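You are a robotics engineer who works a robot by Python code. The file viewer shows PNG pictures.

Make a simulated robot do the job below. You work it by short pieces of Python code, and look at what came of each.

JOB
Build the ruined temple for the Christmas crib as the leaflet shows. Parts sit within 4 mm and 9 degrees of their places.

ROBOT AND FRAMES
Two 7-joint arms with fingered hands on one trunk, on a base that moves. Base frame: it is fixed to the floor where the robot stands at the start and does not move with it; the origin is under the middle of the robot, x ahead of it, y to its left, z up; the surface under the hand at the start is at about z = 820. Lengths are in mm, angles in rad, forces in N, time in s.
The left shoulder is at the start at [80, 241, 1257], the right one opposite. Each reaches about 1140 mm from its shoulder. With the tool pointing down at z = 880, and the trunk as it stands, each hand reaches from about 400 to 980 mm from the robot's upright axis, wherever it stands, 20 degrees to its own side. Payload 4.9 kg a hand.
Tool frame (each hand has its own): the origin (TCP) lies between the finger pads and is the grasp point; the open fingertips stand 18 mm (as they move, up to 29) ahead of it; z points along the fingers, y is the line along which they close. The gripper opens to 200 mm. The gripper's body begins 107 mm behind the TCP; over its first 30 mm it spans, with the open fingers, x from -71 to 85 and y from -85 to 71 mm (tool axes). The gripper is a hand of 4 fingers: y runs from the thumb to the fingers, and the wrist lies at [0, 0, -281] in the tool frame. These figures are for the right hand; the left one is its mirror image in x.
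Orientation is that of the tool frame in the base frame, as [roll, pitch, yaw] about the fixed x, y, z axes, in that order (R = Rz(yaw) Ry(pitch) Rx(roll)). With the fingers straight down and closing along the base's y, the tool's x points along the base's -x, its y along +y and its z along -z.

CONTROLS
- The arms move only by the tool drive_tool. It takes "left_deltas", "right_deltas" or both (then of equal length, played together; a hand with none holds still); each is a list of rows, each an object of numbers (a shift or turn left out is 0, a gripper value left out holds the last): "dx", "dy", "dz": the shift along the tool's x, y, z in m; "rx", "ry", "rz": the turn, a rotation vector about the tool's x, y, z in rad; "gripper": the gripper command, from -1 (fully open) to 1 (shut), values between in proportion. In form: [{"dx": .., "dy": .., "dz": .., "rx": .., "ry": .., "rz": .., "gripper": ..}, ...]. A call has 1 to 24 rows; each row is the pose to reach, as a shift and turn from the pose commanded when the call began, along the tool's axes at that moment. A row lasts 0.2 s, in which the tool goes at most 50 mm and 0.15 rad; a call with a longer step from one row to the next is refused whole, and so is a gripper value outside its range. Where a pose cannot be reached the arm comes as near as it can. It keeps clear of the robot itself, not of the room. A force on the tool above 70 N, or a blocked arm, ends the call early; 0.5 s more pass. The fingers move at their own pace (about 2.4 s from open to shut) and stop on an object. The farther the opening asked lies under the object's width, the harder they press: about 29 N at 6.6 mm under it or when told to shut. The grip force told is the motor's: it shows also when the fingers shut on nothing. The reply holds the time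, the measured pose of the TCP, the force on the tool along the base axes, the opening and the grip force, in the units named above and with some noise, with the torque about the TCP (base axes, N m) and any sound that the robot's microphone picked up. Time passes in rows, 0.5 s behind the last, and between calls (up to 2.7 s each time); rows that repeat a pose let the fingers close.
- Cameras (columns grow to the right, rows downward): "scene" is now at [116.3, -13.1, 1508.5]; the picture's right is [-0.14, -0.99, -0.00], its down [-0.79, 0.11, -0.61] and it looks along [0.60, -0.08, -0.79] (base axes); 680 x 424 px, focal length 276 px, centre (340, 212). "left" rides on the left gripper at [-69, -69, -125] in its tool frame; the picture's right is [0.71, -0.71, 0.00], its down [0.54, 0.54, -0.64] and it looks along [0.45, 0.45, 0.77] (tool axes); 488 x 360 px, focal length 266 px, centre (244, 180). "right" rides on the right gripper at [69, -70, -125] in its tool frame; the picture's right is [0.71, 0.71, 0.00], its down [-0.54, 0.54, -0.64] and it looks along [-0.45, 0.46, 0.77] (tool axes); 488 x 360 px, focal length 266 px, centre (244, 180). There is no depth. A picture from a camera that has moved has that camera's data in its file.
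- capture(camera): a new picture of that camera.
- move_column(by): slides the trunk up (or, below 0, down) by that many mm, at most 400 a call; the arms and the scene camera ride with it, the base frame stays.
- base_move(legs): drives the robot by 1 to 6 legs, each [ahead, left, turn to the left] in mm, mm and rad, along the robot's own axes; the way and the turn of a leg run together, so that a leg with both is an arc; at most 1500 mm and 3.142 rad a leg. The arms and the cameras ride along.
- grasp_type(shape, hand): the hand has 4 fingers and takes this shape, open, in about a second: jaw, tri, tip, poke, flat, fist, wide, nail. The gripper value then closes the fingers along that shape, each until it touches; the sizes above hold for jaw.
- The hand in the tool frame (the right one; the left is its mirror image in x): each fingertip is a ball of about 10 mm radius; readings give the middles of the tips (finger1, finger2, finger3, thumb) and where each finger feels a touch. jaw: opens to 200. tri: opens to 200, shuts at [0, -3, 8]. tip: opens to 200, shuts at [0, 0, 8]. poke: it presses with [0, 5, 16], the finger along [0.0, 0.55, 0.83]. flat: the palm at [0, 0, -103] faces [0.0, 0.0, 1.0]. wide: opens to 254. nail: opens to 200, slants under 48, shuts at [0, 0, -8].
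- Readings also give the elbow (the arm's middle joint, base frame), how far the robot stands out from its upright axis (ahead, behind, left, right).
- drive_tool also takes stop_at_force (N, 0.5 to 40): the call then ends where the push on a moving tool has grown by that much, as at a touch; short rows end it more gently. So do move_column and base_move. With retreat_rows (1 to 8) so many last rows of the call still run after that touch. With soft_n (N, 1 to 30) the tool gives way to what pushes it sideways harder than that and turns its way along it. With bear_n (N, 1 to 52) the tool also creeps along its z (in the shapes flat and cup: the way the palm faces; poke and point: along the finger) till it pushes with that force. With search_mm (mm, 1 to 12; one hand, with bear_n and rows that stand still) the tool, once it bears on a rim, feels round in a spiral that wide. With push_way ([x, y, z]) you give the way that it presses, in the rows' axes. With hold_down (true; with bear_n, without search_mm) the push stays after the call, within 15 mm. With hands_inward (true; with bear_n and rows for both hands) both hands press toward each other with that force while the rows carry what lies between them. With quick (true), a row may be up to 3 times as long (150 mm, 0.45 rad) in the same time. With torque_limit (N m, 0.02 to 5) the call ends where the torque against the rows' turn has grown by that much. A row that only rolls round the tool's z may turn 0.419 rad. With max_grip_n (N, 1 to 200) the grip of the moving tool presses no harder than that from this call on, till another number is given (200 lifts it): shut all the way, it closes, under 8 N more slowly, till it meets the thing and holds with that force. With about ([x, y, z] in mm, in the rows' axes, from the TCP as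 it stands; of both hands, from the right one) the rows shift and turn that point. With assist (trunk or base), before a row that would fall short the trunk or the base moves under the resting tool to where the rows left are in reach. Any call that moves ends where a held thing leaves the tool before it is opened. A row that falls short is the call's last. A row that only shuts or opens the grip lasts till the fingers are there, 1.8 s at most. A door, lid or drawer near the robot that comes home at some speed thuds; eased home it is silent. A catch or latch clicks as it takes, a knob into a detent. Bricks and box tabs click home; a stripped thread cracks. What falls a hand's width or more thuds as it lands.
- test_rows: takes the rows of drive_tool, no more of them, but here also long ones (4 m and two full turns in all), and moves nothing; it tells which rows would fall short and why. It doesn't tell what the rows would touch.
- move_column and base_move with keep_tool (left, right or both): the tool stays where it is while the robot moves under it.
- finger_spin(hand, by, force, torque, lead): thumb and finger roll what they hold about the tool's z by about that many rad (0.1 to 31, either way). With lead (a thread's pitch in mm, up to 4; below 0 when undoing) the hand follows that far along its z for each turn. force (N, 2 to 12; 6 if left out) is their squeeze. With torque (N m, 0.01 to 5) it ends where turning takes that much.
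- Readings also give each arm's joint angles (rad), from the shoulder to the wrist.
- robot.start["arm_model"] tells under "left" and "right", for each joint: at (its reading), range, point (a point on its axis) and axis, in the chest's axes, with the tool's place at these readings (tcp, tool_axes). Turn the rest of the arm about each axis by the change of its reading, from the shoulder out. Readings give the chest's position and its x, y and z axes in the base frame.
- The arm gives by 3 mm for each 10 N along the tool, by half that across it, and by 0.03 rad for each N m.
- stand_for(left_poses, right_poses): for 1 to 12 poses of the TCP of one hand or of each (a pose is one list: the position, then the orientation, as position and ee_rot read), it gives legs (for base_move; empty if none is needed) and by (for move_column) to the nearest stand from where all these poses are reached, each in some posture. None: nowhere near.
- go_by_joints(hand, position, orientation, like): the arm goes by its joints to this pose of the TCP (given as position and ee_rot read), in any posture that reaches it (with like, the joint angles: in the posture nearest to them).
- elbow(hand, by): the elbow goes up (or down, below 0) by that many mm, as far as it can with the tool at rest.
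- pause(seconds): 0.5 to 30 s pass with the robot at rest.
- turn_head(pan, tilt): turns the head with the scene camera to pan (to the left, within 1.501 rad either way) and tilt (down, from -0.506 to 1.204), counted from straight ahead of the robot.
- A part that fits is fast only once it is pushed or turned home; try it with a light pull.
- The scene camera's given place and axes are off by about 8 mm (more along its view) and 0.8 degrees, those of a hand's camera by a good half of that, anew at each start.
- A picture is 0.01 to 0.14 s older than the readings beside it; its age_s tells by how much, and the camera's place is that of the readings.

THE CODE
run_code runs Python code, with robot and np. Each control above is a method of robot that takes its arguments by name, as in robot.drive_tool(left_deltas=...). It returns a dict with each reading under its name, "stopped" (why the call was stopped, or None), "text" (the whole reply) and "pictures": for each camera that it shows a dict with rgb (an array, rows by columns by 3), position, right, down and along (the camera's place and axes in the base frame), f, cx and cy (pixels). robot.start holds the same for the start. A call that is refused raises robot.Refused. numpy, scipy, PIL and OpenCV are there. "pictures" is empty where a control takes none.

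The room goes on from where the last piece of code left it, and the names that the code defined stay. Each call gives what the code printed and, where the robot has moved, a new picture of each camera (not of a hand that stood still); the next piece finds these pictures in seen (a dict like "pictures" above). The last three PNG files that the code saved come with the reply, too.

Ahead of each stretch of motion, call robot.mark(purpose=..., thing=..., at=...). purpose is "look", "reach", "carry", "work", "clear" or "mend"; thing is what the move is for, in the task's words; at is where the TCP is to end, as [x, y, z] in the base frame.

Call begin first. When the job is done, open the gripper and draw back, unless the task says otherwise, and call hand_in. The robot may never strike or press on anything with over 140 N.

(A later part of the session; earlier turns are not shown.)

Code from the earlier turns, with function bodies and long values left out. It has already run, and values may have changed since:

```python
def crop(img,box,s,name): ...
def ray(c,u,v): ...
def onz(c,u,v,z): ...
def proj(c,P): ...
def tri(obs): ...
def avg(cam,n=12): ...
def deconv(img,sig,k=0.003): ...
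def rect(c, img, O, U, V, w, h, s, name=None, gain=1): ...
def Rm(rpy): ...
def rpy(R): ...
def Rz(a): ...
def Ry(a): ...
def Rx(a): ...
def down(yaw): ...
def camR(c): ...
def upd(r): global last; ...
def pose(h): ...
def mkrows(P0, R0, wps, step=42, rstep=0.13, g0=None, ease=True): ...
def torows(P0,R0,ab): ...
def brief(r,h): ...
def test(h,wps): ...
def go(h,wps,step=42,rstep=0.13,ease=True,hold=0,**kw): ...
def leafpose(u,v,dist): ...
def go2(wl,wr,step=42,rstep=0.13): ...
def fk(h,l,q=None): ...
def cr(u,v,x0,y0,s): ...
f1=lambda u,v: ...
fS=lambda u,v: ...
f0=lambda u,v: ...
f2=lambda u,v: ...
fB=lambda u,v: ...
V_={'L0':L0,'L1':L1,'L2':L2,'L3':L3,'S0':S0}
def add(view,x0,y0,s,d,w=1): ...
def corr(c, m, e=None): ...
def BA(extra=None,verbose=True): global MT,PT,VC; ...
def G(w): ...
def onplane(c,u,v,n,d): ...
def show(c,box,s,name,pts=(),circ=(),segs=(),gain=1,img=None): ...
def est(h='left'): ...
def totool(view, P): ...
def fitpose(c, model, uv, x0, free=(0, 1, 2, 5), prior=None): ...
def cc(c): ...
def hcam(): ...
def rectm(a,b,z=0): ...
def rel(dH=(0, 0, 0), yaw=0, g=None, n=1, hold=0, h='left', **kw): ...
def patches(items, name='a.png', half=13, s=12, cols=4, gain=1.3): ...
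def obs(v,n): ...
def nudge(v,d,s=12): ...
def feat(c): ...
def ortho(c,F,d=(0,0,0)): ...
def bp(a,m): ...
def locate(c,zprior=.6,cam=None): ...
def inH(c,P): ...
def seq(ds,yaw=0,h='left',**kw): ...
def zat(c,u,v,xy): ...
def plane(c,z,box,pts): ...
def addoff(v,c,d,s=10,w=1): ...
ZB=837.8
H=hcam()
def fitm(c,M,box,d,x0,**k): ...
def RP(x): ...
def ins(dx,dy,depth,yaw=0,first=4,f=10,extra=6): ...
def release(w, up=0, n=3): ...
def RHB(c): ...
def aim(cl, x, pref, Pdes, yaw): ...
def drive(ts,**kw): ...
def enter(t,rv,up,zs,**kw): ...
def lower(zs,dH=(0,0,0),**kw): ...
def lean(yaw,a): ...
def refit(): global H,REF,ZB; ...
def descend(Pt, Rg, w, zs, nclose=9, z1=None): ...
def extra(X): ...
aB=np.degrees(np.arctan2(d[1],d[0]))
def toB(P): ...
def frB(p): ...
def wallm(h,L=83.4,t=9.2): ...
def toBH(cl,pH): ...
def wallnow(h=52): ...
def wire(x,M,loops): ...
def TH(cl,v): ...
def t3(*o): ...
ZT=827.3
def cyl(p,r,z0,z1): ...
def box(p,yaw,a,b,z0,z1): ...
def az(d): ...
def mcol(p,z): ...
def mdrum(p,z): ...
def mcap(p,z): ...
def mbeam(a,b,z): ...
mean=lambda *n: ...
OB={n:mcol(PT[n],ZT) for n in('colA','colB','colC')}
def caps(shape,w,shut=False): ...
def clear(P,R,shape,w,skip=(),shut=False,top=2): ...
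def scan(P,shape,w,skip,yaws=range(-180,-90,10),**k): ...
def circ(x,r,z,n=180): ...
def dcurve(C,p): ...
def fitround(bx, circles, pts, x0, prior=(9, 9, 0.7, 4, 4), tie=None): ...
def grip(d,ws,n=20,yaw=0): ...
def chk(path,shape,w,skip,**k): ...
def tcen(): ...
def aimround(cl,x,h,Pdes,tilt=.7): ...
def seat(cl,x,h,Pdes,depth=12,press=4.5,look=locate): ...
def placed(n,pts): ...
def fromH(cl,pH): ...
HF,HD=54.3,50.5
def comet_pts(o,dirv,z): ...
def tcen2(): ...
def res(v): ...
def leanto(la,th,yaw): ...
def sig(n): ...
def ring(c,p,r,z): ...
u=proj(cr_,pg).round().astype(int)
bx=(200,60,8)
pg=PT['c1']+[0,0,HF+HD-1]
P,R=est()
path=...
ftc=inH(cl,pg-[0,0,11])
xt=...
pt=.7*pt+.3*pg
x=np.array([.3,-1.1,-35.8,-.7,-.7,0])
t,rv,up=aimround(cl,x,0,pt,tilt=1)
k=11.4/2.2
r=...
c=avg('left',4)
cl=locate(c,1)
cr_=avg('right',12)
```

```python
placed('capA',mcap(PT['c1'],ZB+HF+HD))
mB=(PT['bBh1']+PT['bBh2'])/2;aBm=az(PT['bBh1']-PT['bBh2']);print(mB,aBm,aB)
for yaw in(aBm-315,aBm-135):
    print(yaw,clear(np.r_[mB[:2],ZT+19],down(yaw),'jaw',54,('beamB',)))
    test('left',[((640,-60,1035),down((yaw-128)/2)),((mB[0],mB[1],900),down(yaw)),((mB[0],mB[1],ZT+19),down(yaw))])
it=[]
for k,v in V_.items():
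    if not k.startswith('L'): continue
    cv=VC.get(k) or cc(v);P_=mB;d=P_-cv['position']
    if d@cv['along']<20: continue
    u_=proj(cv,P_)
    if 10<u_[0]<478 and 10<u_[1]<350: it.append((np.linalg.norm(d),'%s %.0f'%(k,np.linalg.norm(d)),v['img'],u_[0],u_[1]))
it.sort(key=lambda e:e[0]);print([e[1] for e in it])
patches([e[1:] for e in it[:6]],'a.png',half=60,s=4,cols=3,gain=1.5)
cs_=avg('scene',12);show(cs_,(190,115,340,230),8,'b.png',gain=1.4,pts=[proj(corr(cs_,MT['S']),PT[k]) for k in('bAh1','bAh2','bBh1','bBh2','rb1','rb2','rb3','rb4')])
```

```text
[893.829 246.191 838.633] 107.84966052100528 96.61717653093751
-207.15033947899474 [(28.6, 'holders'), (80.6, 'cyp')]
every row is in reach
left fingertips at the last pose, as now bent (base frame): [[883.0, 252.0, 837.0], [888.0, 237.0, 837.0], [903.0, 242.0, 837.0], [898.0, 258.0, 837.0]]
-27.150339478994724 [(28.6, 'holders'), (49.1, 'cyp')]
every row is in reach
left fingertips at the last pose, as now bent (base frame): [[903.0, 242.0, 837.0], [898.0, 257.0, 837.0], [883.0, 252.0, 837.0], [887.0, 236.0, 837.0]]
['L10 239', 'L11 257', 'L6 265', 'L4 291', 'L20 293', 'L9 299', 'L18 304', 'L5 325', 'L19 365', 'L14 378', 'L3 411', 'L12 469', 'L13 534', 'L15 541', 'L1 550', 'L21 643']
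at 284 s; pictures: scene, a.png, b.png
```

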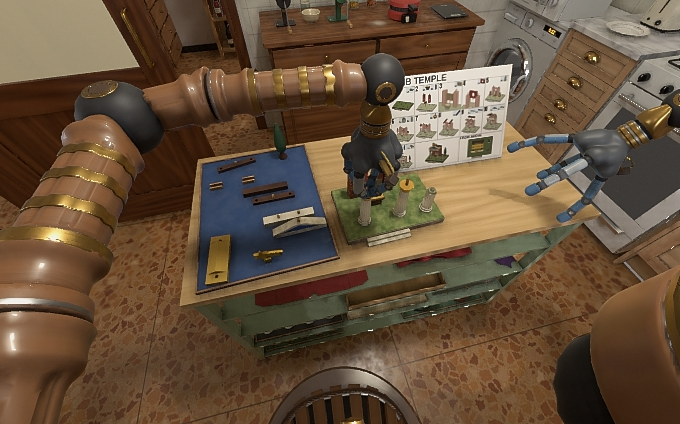

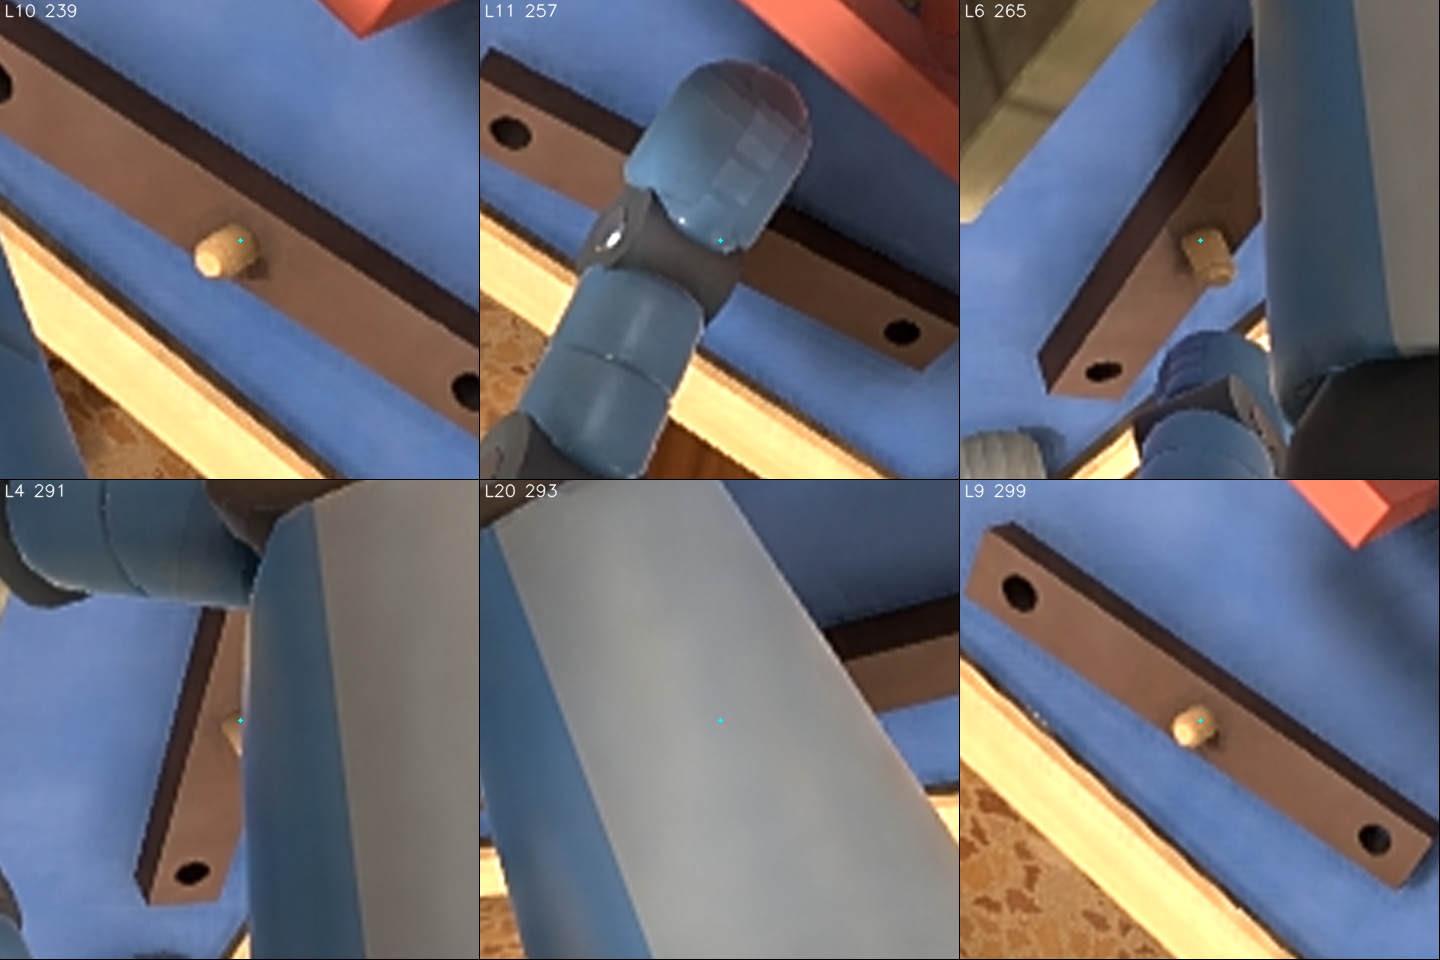

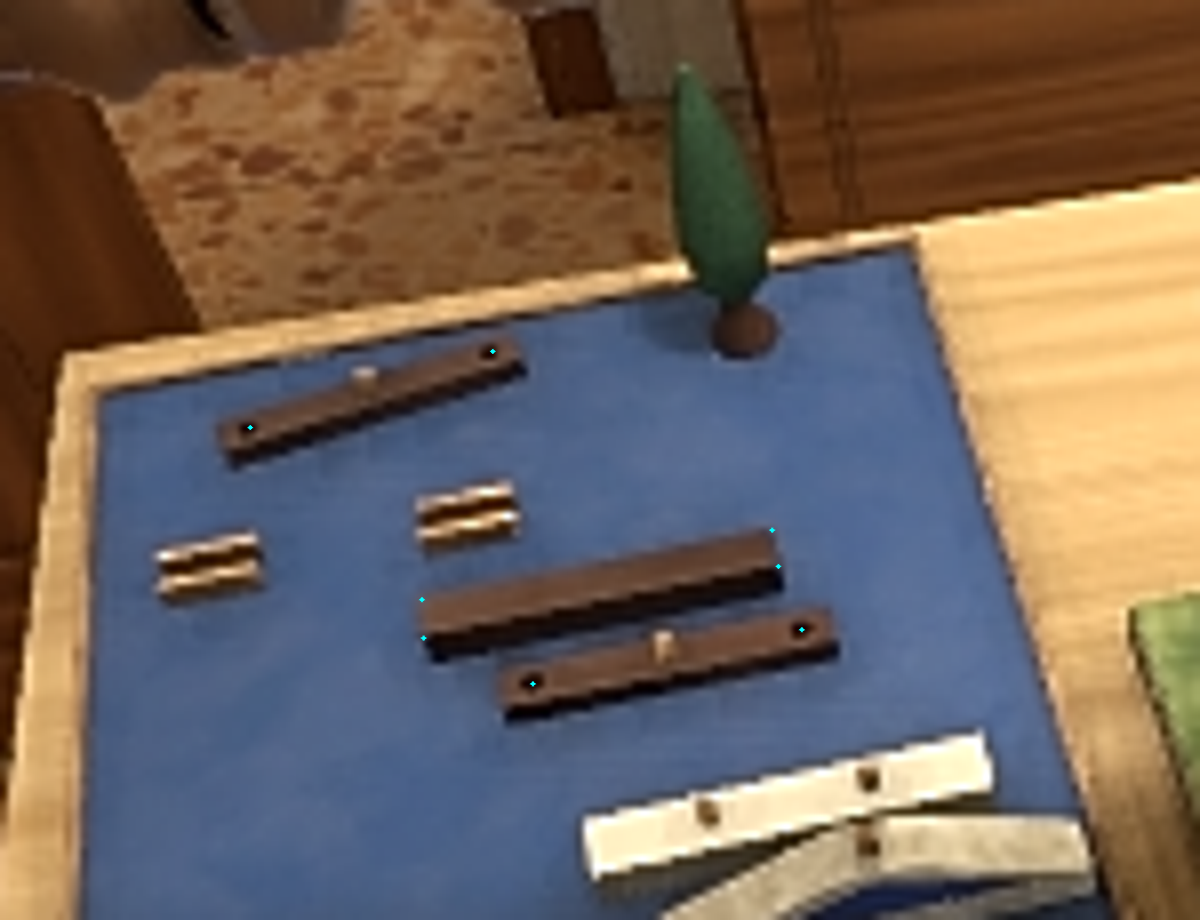

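```python
rim=plane(corr(cs_,MT['S']),ZT+3,(190,115,8),[(105,397),(400,338),(910,243)]);print(rim)
OB['rim']=box((rim[0]+rim[2])/2+[3,0,0],az(rim[2]-rim[0]),400,6,ZT,ZT+5)
Rg=down(aBm-315);print(clear(np.r_[mB[:2],ZT+19],Rg,'jaw',54,('beamB',)))
assert clear(np.r_[mB[:2],ZT+19],Rg,'jaw',54,('beamB',))[0][0]>3
robot.mark(purpose='clear',thing='second gold capital',at=[575,-148,1030])
r=seq([(0,0,3,G(30)),(0,0,6,G(30)),(0,0,7,G(30))])
robot.mark(purpose='reach',thing='first side beam',at=[float(mB[0]),float(mB[1]),ZT+19])
P,R=est()
path=[(P+[0,0,25],R,G(30)),(P+[8,25,42],R,G(34)),((700,60,1020),down(-160),G(54)),((860,232,940),Rg,G(54)),((mB[0]-2,mB[1],895),Rg,G(54)),((mB[0],mB[1],ZT+44),Rg,G(54))]
assert chk(path,'jaw',54,('capA*','beamB'))>5
r=go('left',path,step=44,hold=1)
c=avg('left',6);cl=cc(c);V_['L22']=c;print(est()[0],inH(cl,mB),r['left_fingertips'])
show(c,(170,10,330,240),4,'a.png',gain=1.5,pts=[proj(cl,PT[k]) for k in('bBh1','bBh2','bBp')])
```

```text
[[917.326 368.227 830.3  ]
 [936.267 239.954 830.3  ]
 [965.926   4.583 830.3  ]]
[(-2.9, 'rim'), (28.6, 'holders')]
Traceback (most recent call last):
  File "code150", line 4, in <module>
    assert clear(np.r_[mB[:2],ZT+19],Rg,'jaw',54,('beamB',))[0][0]>3
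           ^^^^^^^^^^^^^^^^^^^^^^^^^^^^^^^^^^^^^^^^^^^^^^^^^^^^^^^^^
AssertionError
at 284 s; pictures: none, as the robot has not moved
```

```python
for k,nm in(('L9','a.png'),('L10','b.png')):
    cv=VC.get(k) or cc(V_[k]);u_=proj(cv,[915,235,ZT]).round().astype(int);print(u_)
    ln=lambda dx,z:proj(cv,np.array([rim[0]+[dx,0,z-3],rim[2]+[dx,0,z-3]])*[[1],[1]])
    pts_=lambda dx,z:proj(cv,np.linspace(rim[0],rim[2],40)[8:24]+[dx,0,z-3])
    show(V_[k],(u_[0]-55,u_[1]-55,u_[0]+55,u_[1]+55),8,nm,gain=1.5,segs=[pts_(0,0),pts_(0,5)],pts=[proj(cv,PT[q]) for q in('bBh1','bBh2','bBp')])
```

```text
[143 117]
[ 96 139]
at 284 s; pictures: a.png, b.png
```

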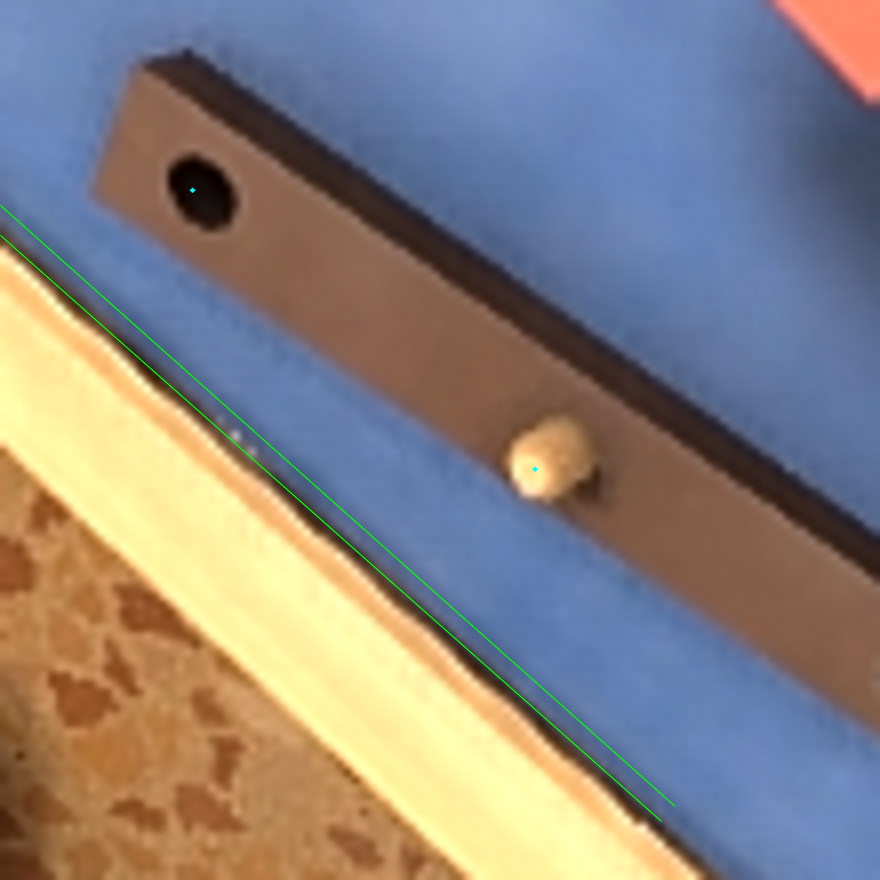

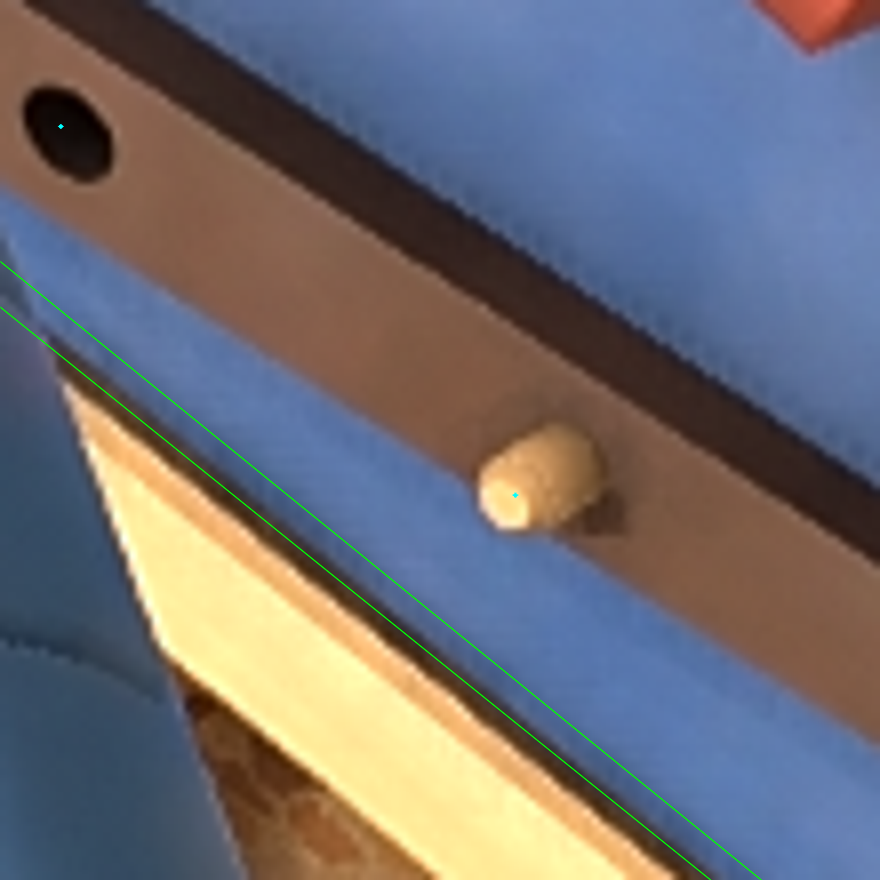

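```python
OB['rim']=box((rim[0]+rim[2])/2+[6,0,0],az(rim[2]-rim[0]),400,6,ZT,ZT+4)
print(clear(np.r_[mB[:2],ZT+19],Rg,'jaw',50,('beamB',)))
robot.mark(purpose='clear',thing='second gold capital',at=[575,-148,1030])
r=seq([(0,0,3,G(30)),(0,0,6,G(30)),(0,0,7,G(30))])
robot.mark(purpose='reach',thing='first side beam',at=[float(mB[0]),float(mB[1]),ZT+19])
P,R=est()
path=[(P+[0,0,25],R,G(30)),(P+[8,25,42],R,G(34)),((700,60,1020),down(-160),G(50)),((860,232,940),Rg,G(50)),((mB[0]-2,mB[1],895),Rg,G(50)),((mB[0],mB[1],ZT+44),Rg,G(50))]
assert chk(path,'jaw',54,('capA*','beamB'))>5
r=go('left',path,step=44,hold=1)
c=avg('left',6);cl=cc(c);V_['L22']=c;print(est()[0],inH(cl,mB),r['left_fingertips'])
show(c,(170,10,330,240),4,'a.png',gain=1.5,pts=[proj(cl,PT[k]) for k in('bBh1','bBh2','bBp')])
```

```text
[(1.3, 'rim'), (30.2, 'holders')]
t 284.6 stop None left [577.5, -147.8, 985.8] [   0.78    1.15 -127.98] F [-0.3, -0.4, 0.0] T [0.0, -0.04, 0.02] w 29.8 g 0.2 {}
least room (21.2, 'rim', [894.0, 246.0, 871.0])
t 288.9 stop None left [889.5, 248.4, 871.3] [  0.21  -0.29 152.78] F [-0.4, 0.3, 0.2] T [-0.01, -0.01, -0.02] w 50.5 g 0.0 {}
[888.922 249.135 870.903] [ -6.659   0.955 -31.734] [[-34.8, 0.1, 7.8], [-0.1, 34.9, 8.3], [35.1, 0.9, 8.8], [-0.8, -35.3, 7.9]]
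at 289 s; pictures: scene, left, a.png
```

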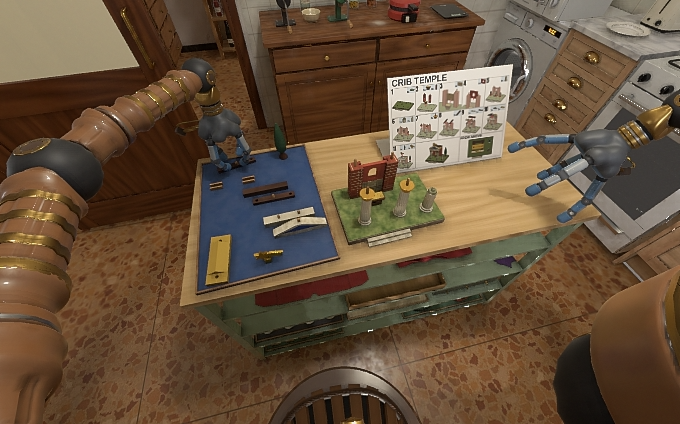

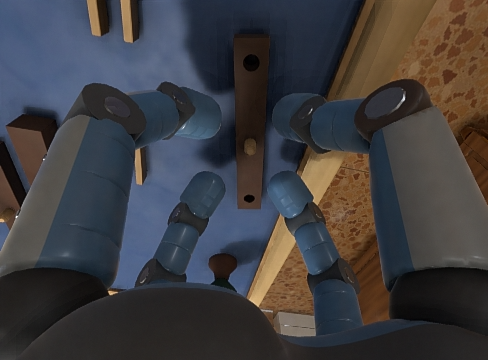

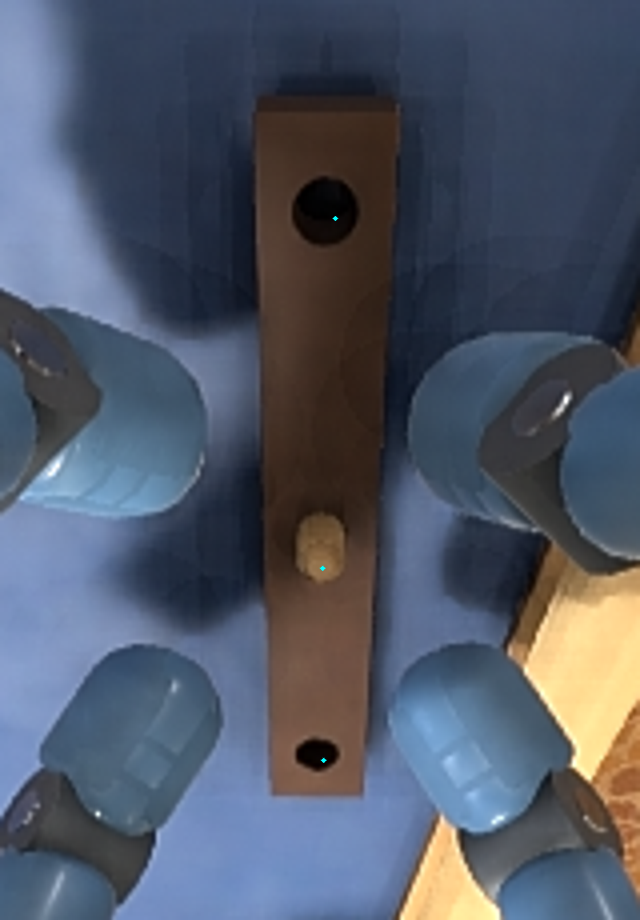

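```python
bx=(170,10,4)
Q=plane(cl,838.7,bx,[(326,210),(317,754),(257,112),(399,112),(272,795),(362,796)]);print(Q)
print('holes',np.linalg.norm(Q[0]-Q[1]),'w',np.linalg.norm(Q[2]-Q[3]),np.linalg.norm(Q[4]-Q[5]),'L',np.linalg.norm(Q[2]-Q[4]),'holeD',np.linalg.norm(np.diff(plane(cl,838.7,bx,[(293,210),(359,210)]),axis=0)),'thick',zat(cl,*cr(258,97,*bx),Q[2]),'peg',zat(cl,*cr(321,568,*bx),(Q[0]+Q[1])/2))
MB={'hn':(53.6,0,0),'hf':(-53.6,0,0),'n1':(66,10,0),'n2':(66,-10,0),'f1':(-66,10,0),'f2':(-66,-10,0),'peg':(0,0,11)}
zt=inH(cl,mB)[2]
x=fitm(H,MB,bx,dict(hn=(326,210),hf=(317,754),n1=(257,112),n2=(399,112),f1=(272,795),f2=(362,796),peg=(321,568)),[-5,1,zt,0,0,-45],free=(0,1,2,5),prior=(9,9,.7,1,1,9))
```

```text
[[875.611 298.249 838.7  ]
 [908.455 196.164 838.7  ]
 [862.592 307.342 838.7  ]
 [880.968 313.277 838.7  ]
 [903.114 181.662 838.7  ]
 [921.578 187.44  838.7  ]]
holes 107.23820033982304 w 19.310812054298765 19.34708615498321 L 132.0518216776835 holeD 9.474388472853844 thick (np.float64(829.3), np.float64(0.2)) peg (np.float64(850.2), np.float64(0.1))
fit [ -4.45   0.68 -31.39   0.     0.   -45.09] sd [0.12 0.11 0.28 0.09] res [ 0.  -0.2  0.1 -0.1 -0.7  0.3  0.6  0.2 -0.5  0.2  0.3 -0.1  0.2 -0.5]
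at 289 s; pictures: none, as the robot has not moved
```

```python
MB={'hn':(53.6,0,0),'hf':(-53.6,0,0),'n1':(66,9.7,0),'n2':(66,-9.7,0),'f1':(-66,9.7,0),'f2':(-66,-9.7,0),'peg':(0,0,11.3)}
d=(x[0],x[1]+.3,-24.5)
r=seq([(d[0]*.7,d[1]*.7,-5,G(50)),(d[0],d[1],-12,G(50)),(d[0],d[1],-18,G(50)),(d[0],d[1],-22,G(50))]+[d+(G(50),)]*3)
print(r['left_fingertips'],est()[0])
c=avg('left',6);show(c,(170,10,330,240),4,'a.png',gain=1.5)
```

```text
t 290.4 stop None left [893.9, 241.7, 846.9] [  0.09  -0.23 152.96] F [0.6, -0.4, 3.4] T [0.07, -0.07, -0.01] w 50.5 g 0.0 {'left_mean force': [0.77, 0.31, 2.96], 'left_touch': [None, None, [32.9, 3.2, 19.0], [2.1, -37.0, 18.0]], 'right_mean force': [-0.47, -0.22, 0.18]}
[[-34.8, 0.1, 7.8], [-0.1, 34.9, 8.3], [35.1, 0.9, 8.8], [-0.8, -35.3, 7.9]] [894.374 242.111 847.268]
at 290 s; pictures: scene, left, a.png
```

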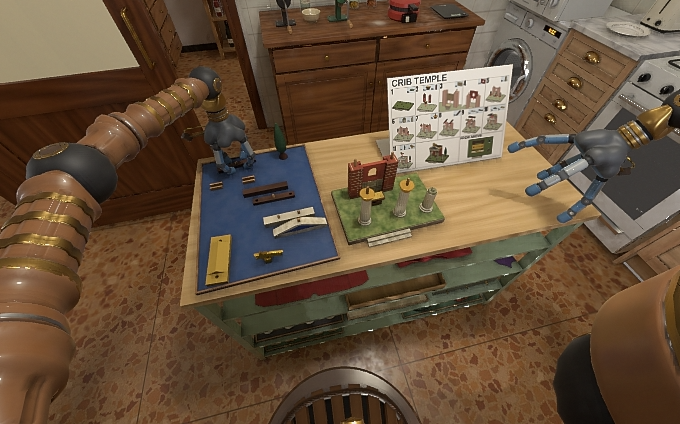

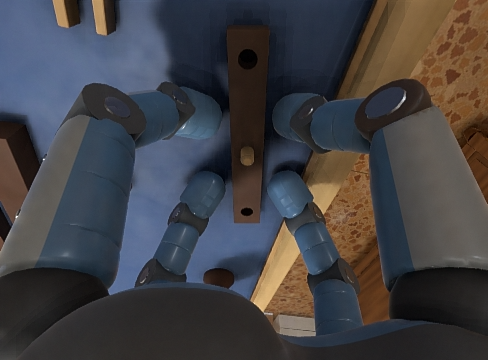

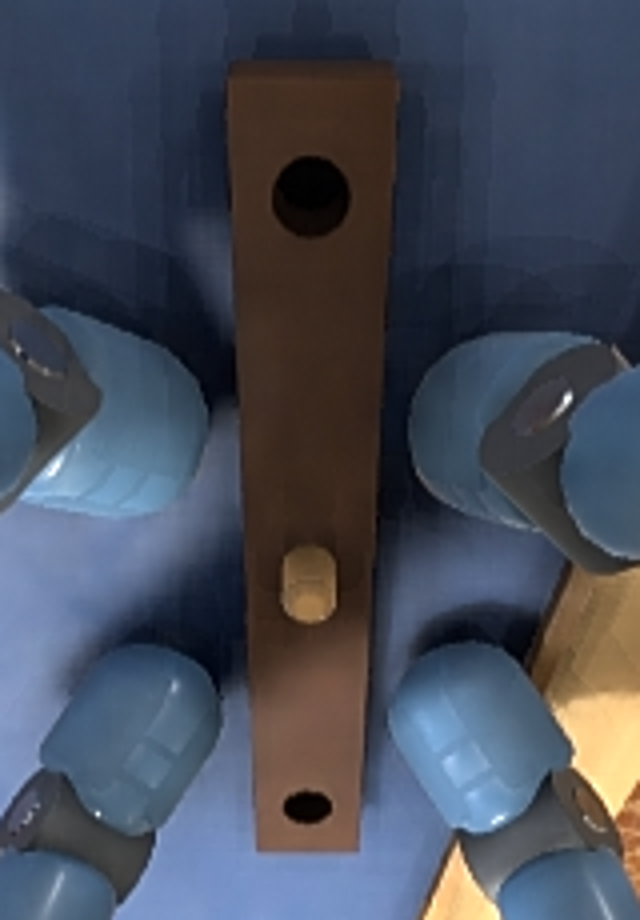

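```python
x0=fitm(H,MB,bx,dict(hn=(311,196),hf=(307,806),n1=(229,77),n2=(399,77),f1=(256,852),f2=(359,852),peg=(309,606)),[0,0,-8,0,0,-45],free=(0,1,2,5),prior=(9,9,2,1,1,9))
d=(0,0,.6)
r=seq([d+(G(45),),d+(G(41),),d+(G(39),),d+(1,),d+(1,)],max_grip_n=12);print(r['left_fingertips'])
c=avg('left',6);show(c,(170,10,330,240),4,'a.png',gain=1.5)
```

```text
fit [  3.    -3.58  -8.37   0.     0.   -45.07] sd [0.1  0.1  0.24 0.08] res [ 0.3 -0.7  0.1  0.2 -0.2  0.2 -0.2  0.2  0.2 -0.1 -0.5 -0.1  0.2  0.3]
t 291.4 stop stopped in row 1 (left hand): the held thing left the tool; the commanded pose is now the measured one left [894.2, 241.7, 847.3] [  0.26  -0.34 152.9 ] F [-0.3, -0.2, 1.9] T [-0.01, 0.05, -0.03] w 43.2 g 11.8 {'left_touch': [[-17.6, -2.8, 7.1], [3.4, 17.1, 7.7], [17.5, 3.9, 6.4], [-5.5, -20.2, 5.8]]}
['stopped in row 1 (left hand): the held thing left the tool; the commanded pose is now the measured one']
[[-21.1, 1.6, 3.4], [-2.3, 20.8, 2.7], [23.2, -1.6, 3.6], [0.2, -24.5, 5.5]]
at 291 s; pictures: scene, left, a.png
```

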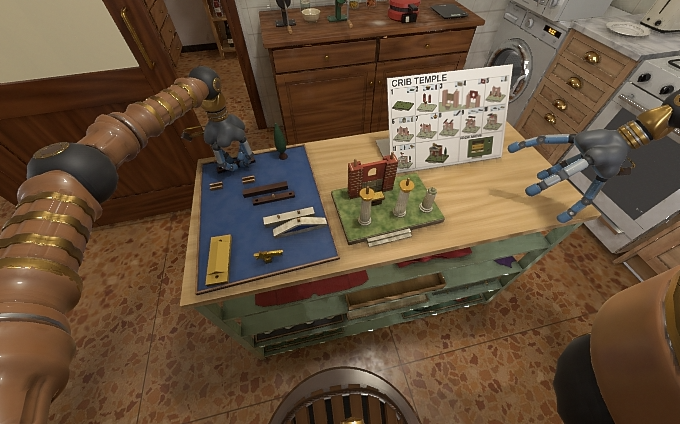

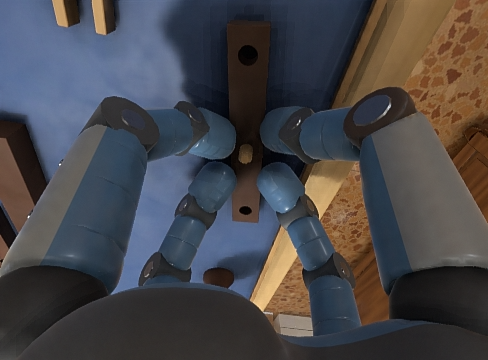

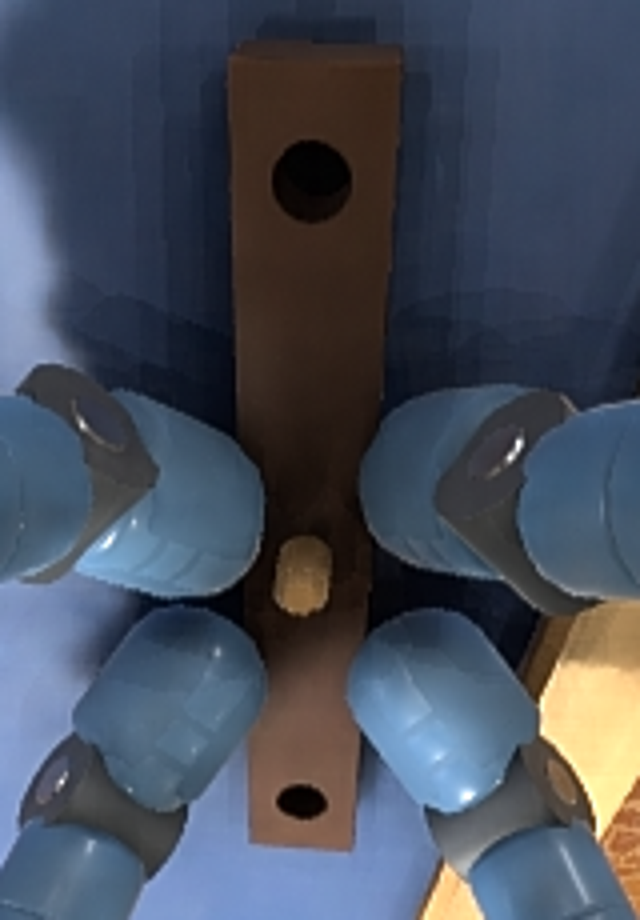

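```python
x=fitm(H,MB,bx,dict(hn=(313,181),hf=(302,801),n1=(229,56),n2=(403,64),f1=(249,844),f2=(353,851),peg=(301,600)),x0,free=(0,1,2,3,4,5),prior=(9,9,5,15,9,9))
print(est()[0])
cs_=avg('scene',12);show(cs_,(205,140,275,185),14,'b.png',gain=1.6)
```

```text
fit [  4.76  -4.68  -7.18  -4.59  -0.48 -45.68] sd [0.14 0.13 0.42 0.85 0.3  0.08] res [ 0.1 -0.4 -0.1  0.3  0.1  0.5 -0.1 -0.3  0.4 -0.1 -0.4 -0.1 -0.1  0.2]
[894.431 242.387 847.903]
at 291 s; pictures: b.png
```

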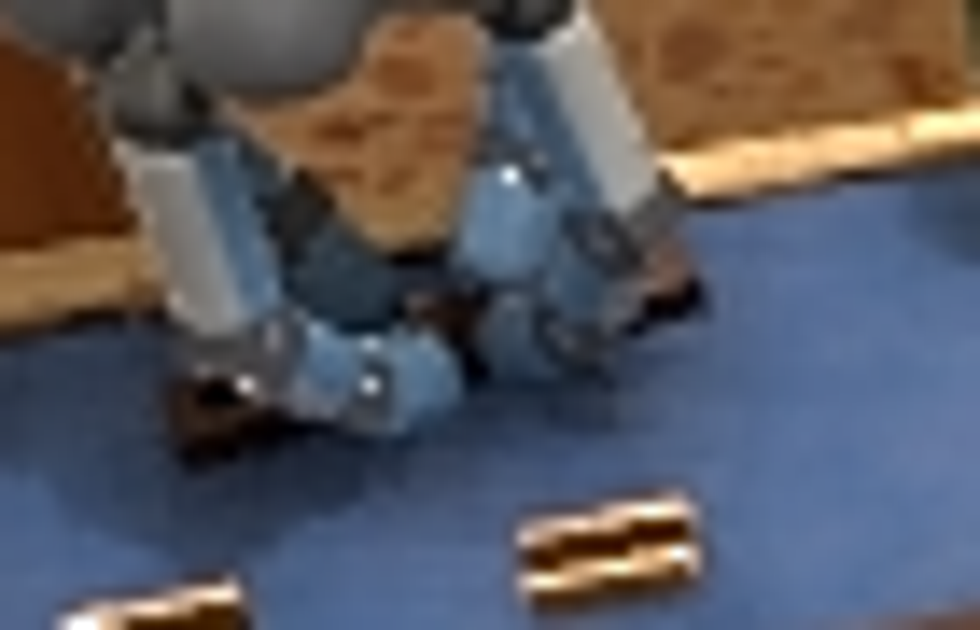

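```python
r=seq([(0,0,-.5,1),(0,0,-2,1),(0,0,-3.2,1),(0,0,-3.2,1),(0,0,-3.2,1)],max_grip_n=5);print(r['left_fingertips'],est()[0])
c=avg('left',6);show(c,(170,10,330,240),4,'a.png',gain=1.5)
```

```text
t 292.7 stop None left [896.1, 242.1, 844.6] [ -0.09  -0.23 152.96] F [1.2, -0.1, 5.0] T [0.15, -0.07, 0.0] w 45.8 g 5.3 {'left_mean force': [0.55, 0.73, 4.79], 'left_touch': [[-20.5, -7.1, 5.4], [6.4, 21.2, 6.1], [19.7, 5.6, 5.1], [1.2, -28.6, 15.1]], 'right_mean force': [0.39, 0.14, -0.08]}
[[-26.5, -0.8, 5.4], [1.4, 27.0, 5.9], [25.8, 0.6, 4.9], [-0.4, -28.2, 5.7]] [895.114 242.739 844.858]
at 293 s; pictures: scene, a.png
```

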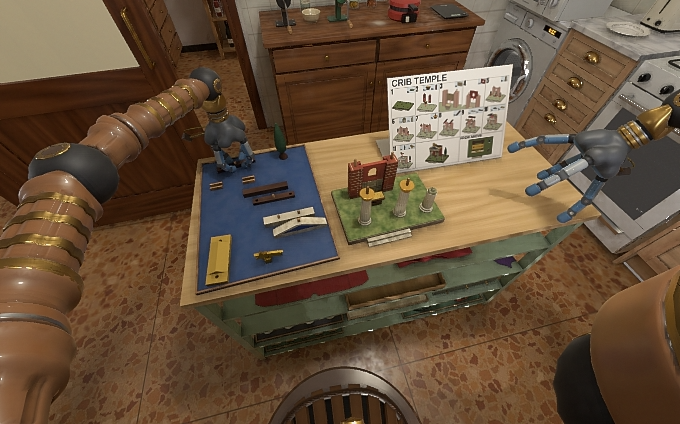

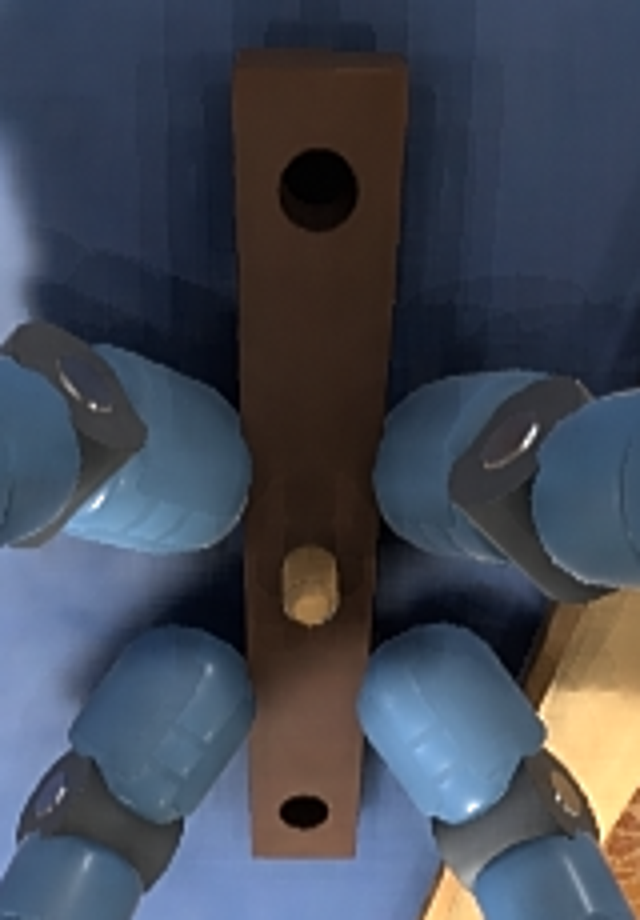

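```python
x1=fitm(H,MB,bx,dict(hn=(319,189),hf=(304,812),n1=(234,64),n2=(409,68),f1=(253,857),f2=(356,857),peg=(310,610)),x0,free=(0,1,2,3,4,5),prior=(9,9,5,15,9,9))
pm2=(PT['c2']+PT['p2'])/2;ZC=ZB+122
robot.mark(purpose='carry',thing='first side beam',at=[float(pm2[0]),float(pm2[1]),ZC+16])
r=seq([(0,0,3,1),(0,0,8,1),(0,0,16,1),(0,0,24,1)]);print(r['left_fingertips'],est()[0])
c=avg('left',6);show(c,(170,10,330,240),4,'a.png',gain=1.5)
```

```text
fit [  4.09  -4.85  -5.23  -0.49  -0.26 -45.71] sd [0.14 0.13 0.41 0.84 0.29 0.08] res [-0.  -0.6  0.2 -0.  -0.   0.4  0.1  0.  -0.  -0.2 -0.3  0.2  0.1  0.2]
t 293.9 stop None left [895.0, 242.2, 865.2] [  0.15  -0.29 152.84] F [-0.6, 0.3, -0.2] T [0.0, -0.02, -0.02] w 40.6 g 4.7 {'left_touch': [[-19.7, -6.4, 7.1], [5.4, 20.1, 6.0], [18.6, 5.4, 5.6], [-6.2, -21.8, 6.6]]}
[[-25.5, 0.2, 5.5], [-1.5, 24.1, 5.9], [25.5, -0.5, 5.5], [-0.6, -28.2, 6.6]] [894.747 242.255 865.868]
at 294 s; pictures: scene, left, a.png
```

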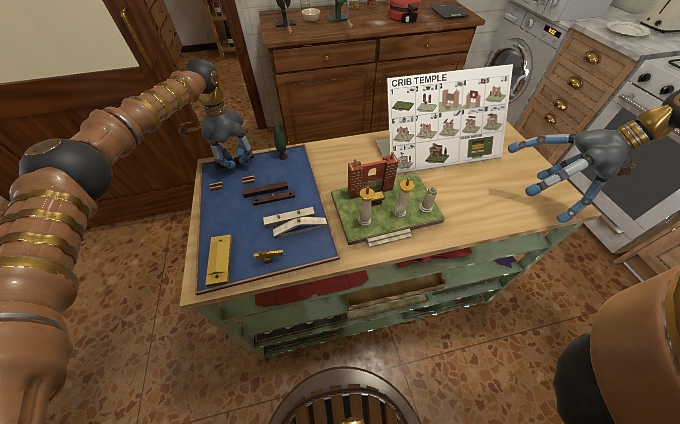

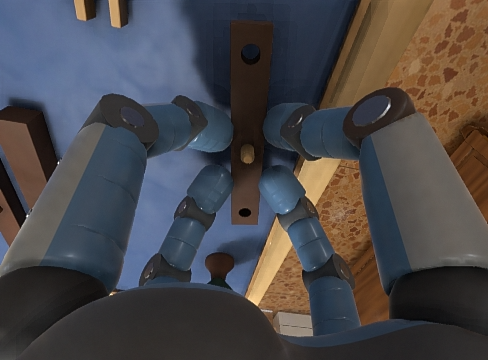

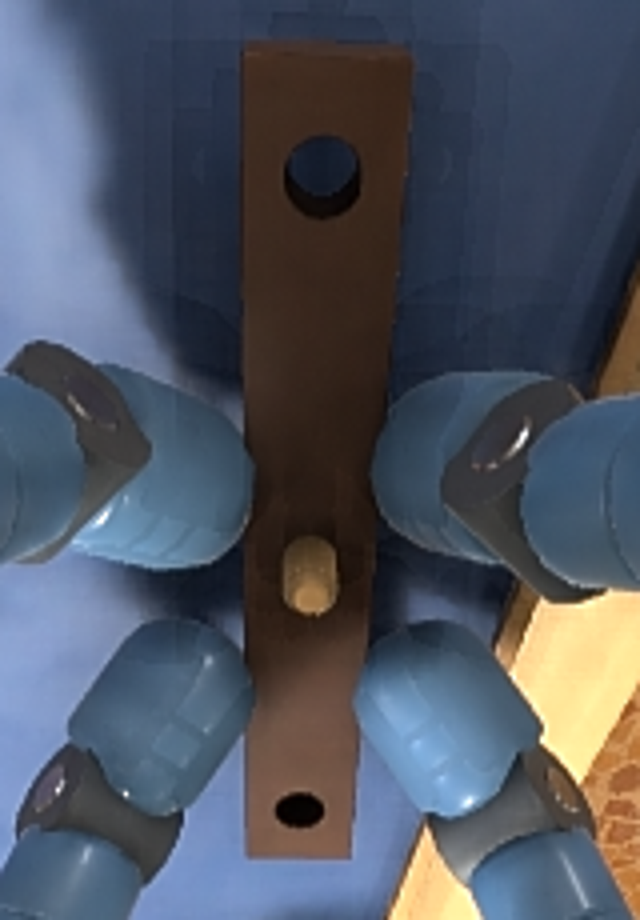

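```python
x2=fitm(H,MB,bx,dict(hn=(323,177),hf=(300,810),n1=(243,54),n2=(414,58),f1=(247,857),f2=(351,858),peg=(310,599)),x0,free=(0,1,2,3,4,5),prior=(9,9,5,15,9,9))
yawT=az(PT['c2']-PT['p2']);Rg=down(yawT-x2[5]);print(yawT)
off=Rz(yawT-x2[5])@[x2[0],x2[1],0];hv=np.r_[pm2[:2]-off[:2],1020]
P,R=est()
path=[(P+[-5,0,35],R),((800,215,965),down(-190)),((660,-20,1045),Rg),(hv+[0,35,26],Rg),(hv+[0,0,14],Rg),(hv,Rg)]
assert chk(path,'jaw',40,('beamB','rim'))>5
r=go('left',path,step=36,rstep=.11,hold=1);print(r['left_fingertips'])
c=avg('left',6);cl=locate(c,1);V_['L23']=c;print(est()[0])
tips={'c1':np.r_[PT['c1'][:2],ZC+24],'c2':np.r_[PT['c2'][:2],ZC+24],'p1':np.r_[PT['p1'][:2],ZC+25],'p2':np.r_[PT['p2'][:2],ZC+25]}
show(c,(170,10,330,240),4,'a.png',gain=1.4,pts=[proj(cl,tips[k]) for k in('c2','p2')],segs=[ring(cl,PT['c2'],20,ZC)])
cr_=avg('right',12);u=proj(cr_,np.r_[pm2[:2],985]).round().astype(int);show(cr_,(u[0]-60,u[1]-35,u[0]+60,u[1]+45),9,'b.png',img=deconv(cr_['img'],.9),gain=1.4)
```

```text
fit [  4.46  -5.09  -6.88  -0.     1.59 -46.48] sd [0.13 0.12 0.4  0.86 0.3  0.08] res [ 0.2 -0.5  0.1  0.1 -0.2  0.1 -0.1  0.3  0.1 -0.2 -0.3  0.   0.1  0.1]
-173.50510668972692
least room (23.6, 'pierR', [649.0, -251.0, 1020.0])
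t 299.9 stop None left [647.5, -251.8, 1023.6] [   0.03    0.   -126.89] F [-0.3, -0.6, -0.2] T [-0.01, 0.01, 0.0] w 40.9 g 4.7 {'left_touch': [[-18.8, -5.5, 6.4], [4.9, 20.2, 6.3], [18.4, 5.4, 5.9], [-6.0, -20.6, 7.2]]}
[[-25.5, 0.2, 5.5], [-0.3, 25.2, 6.5], [24.6, -0.4, 7.2], [-0.1, -26.9, 7.2]]
locate [ 0.25  0.38 -0.54] n 22936 ncc 0.92
[ 647.482 -251.786 1023.72 ]
at 300 s; pictures: scene, left, a.png, b.png
```

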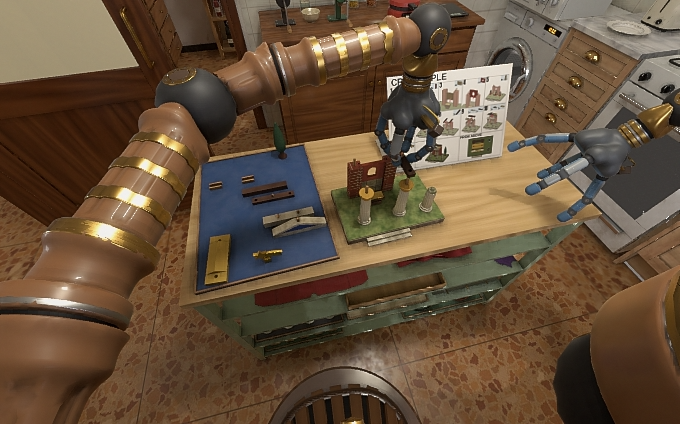

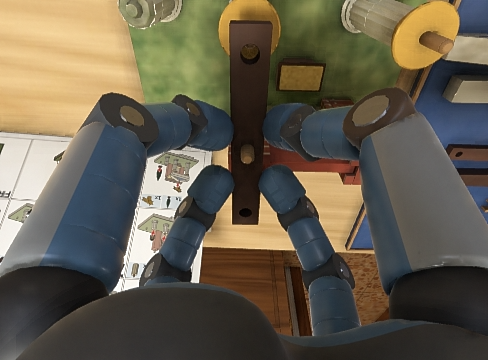

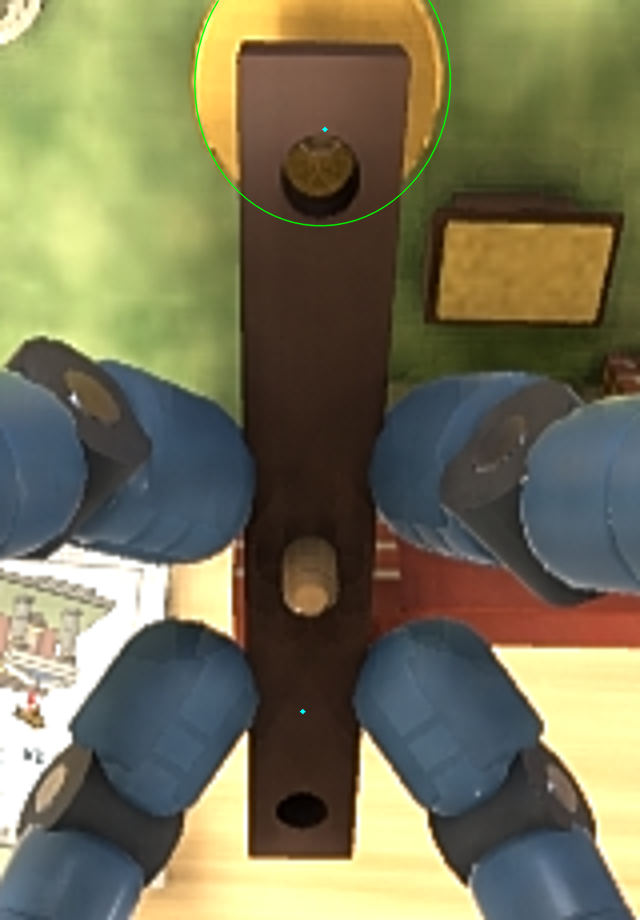

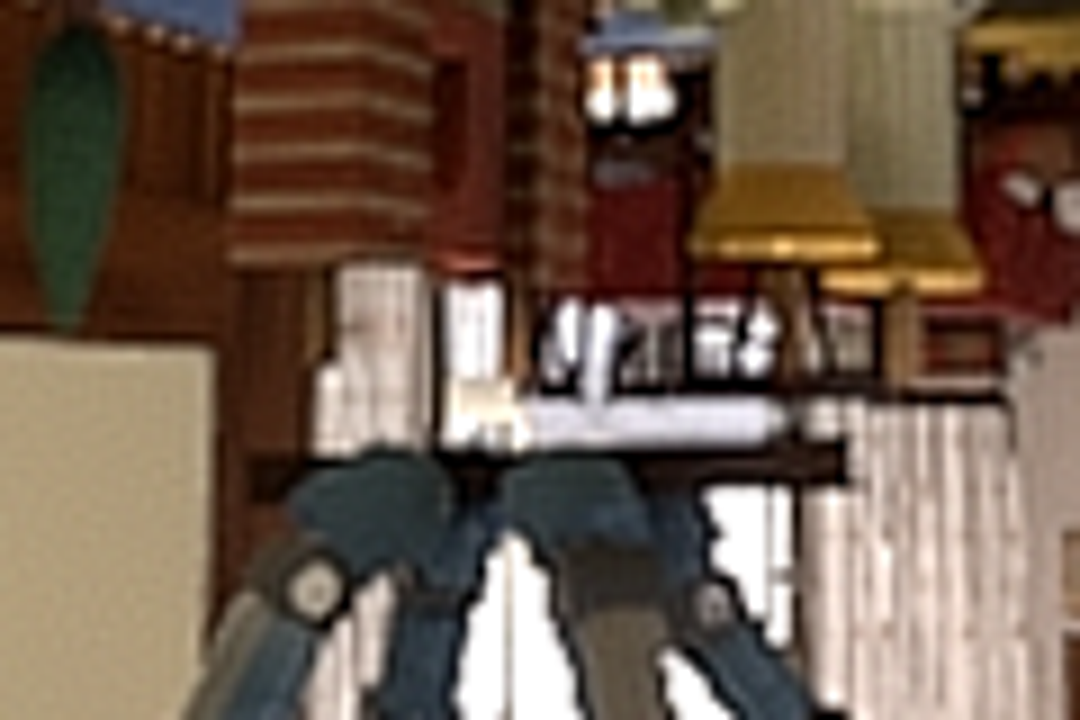

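```python
x=fitm(H,MB,bx,dict(hn=(320,177),hf=(302,810),n1=(239,55),n2=(410,57),f1=(250,857),f2=(352,858),peg=(310,599)),x2,free=(0,1,2,3,4,5),prior=(9,9,1,15,9,9))
show(c,(205,0,295,80),9,'a.png',gain=1.4,pts=[proj(cl,tips['c2'])],segs=[ring(cl,PT['c2'],20,ZC),ring(cl,PT['c2'],4,ZC+22.5)])
c21=locate(V_['L21'],1)
it=[]
for k,cv,n in(('L21',c21,'p1'),('L21',c21,'c2'),('L23',cl,'c1')):
    u_=proj(cv,tips[n]);it.append((k+n,V_[k]['img'],u_[0],u_[1]))
for k in('L22','L20','L19','L15','L14','L13','L12'):
    cv=cc(V_[k])
    for n in('p1','p2'):
        if (tips[n]-cv['position'])@cv['along']<20: continue
        u_=proj(cv,tips[n])
        if 10<u_[0]<478 and 10<u_[1]<350: it.append((k+n,V_[k]['img'],u_[0],u_[1]))
patches(it[:8],'b.png',half=16,s=10)
print(inH(cl,tips['c2']),inH(cl,tips['p2']),x[:3]+RP(x)@[53.6,0,-11],x[:3]+RP(x)@[-53.6,0,-11])
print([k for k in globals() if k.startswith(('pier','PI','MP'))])
```

```text
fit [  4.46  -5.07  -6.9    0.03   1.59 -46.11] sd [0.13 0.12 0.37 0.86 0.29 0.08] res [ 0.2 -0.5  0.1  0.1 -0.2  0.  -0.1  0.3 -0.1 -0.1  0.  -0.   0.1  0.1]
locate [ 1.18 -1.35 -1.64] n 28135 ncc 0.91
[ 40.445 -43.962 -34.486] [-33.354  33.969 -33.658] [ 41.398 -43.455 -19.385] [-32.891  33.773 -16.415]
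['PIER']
at 300 s; pictures: a.png, b.png
```

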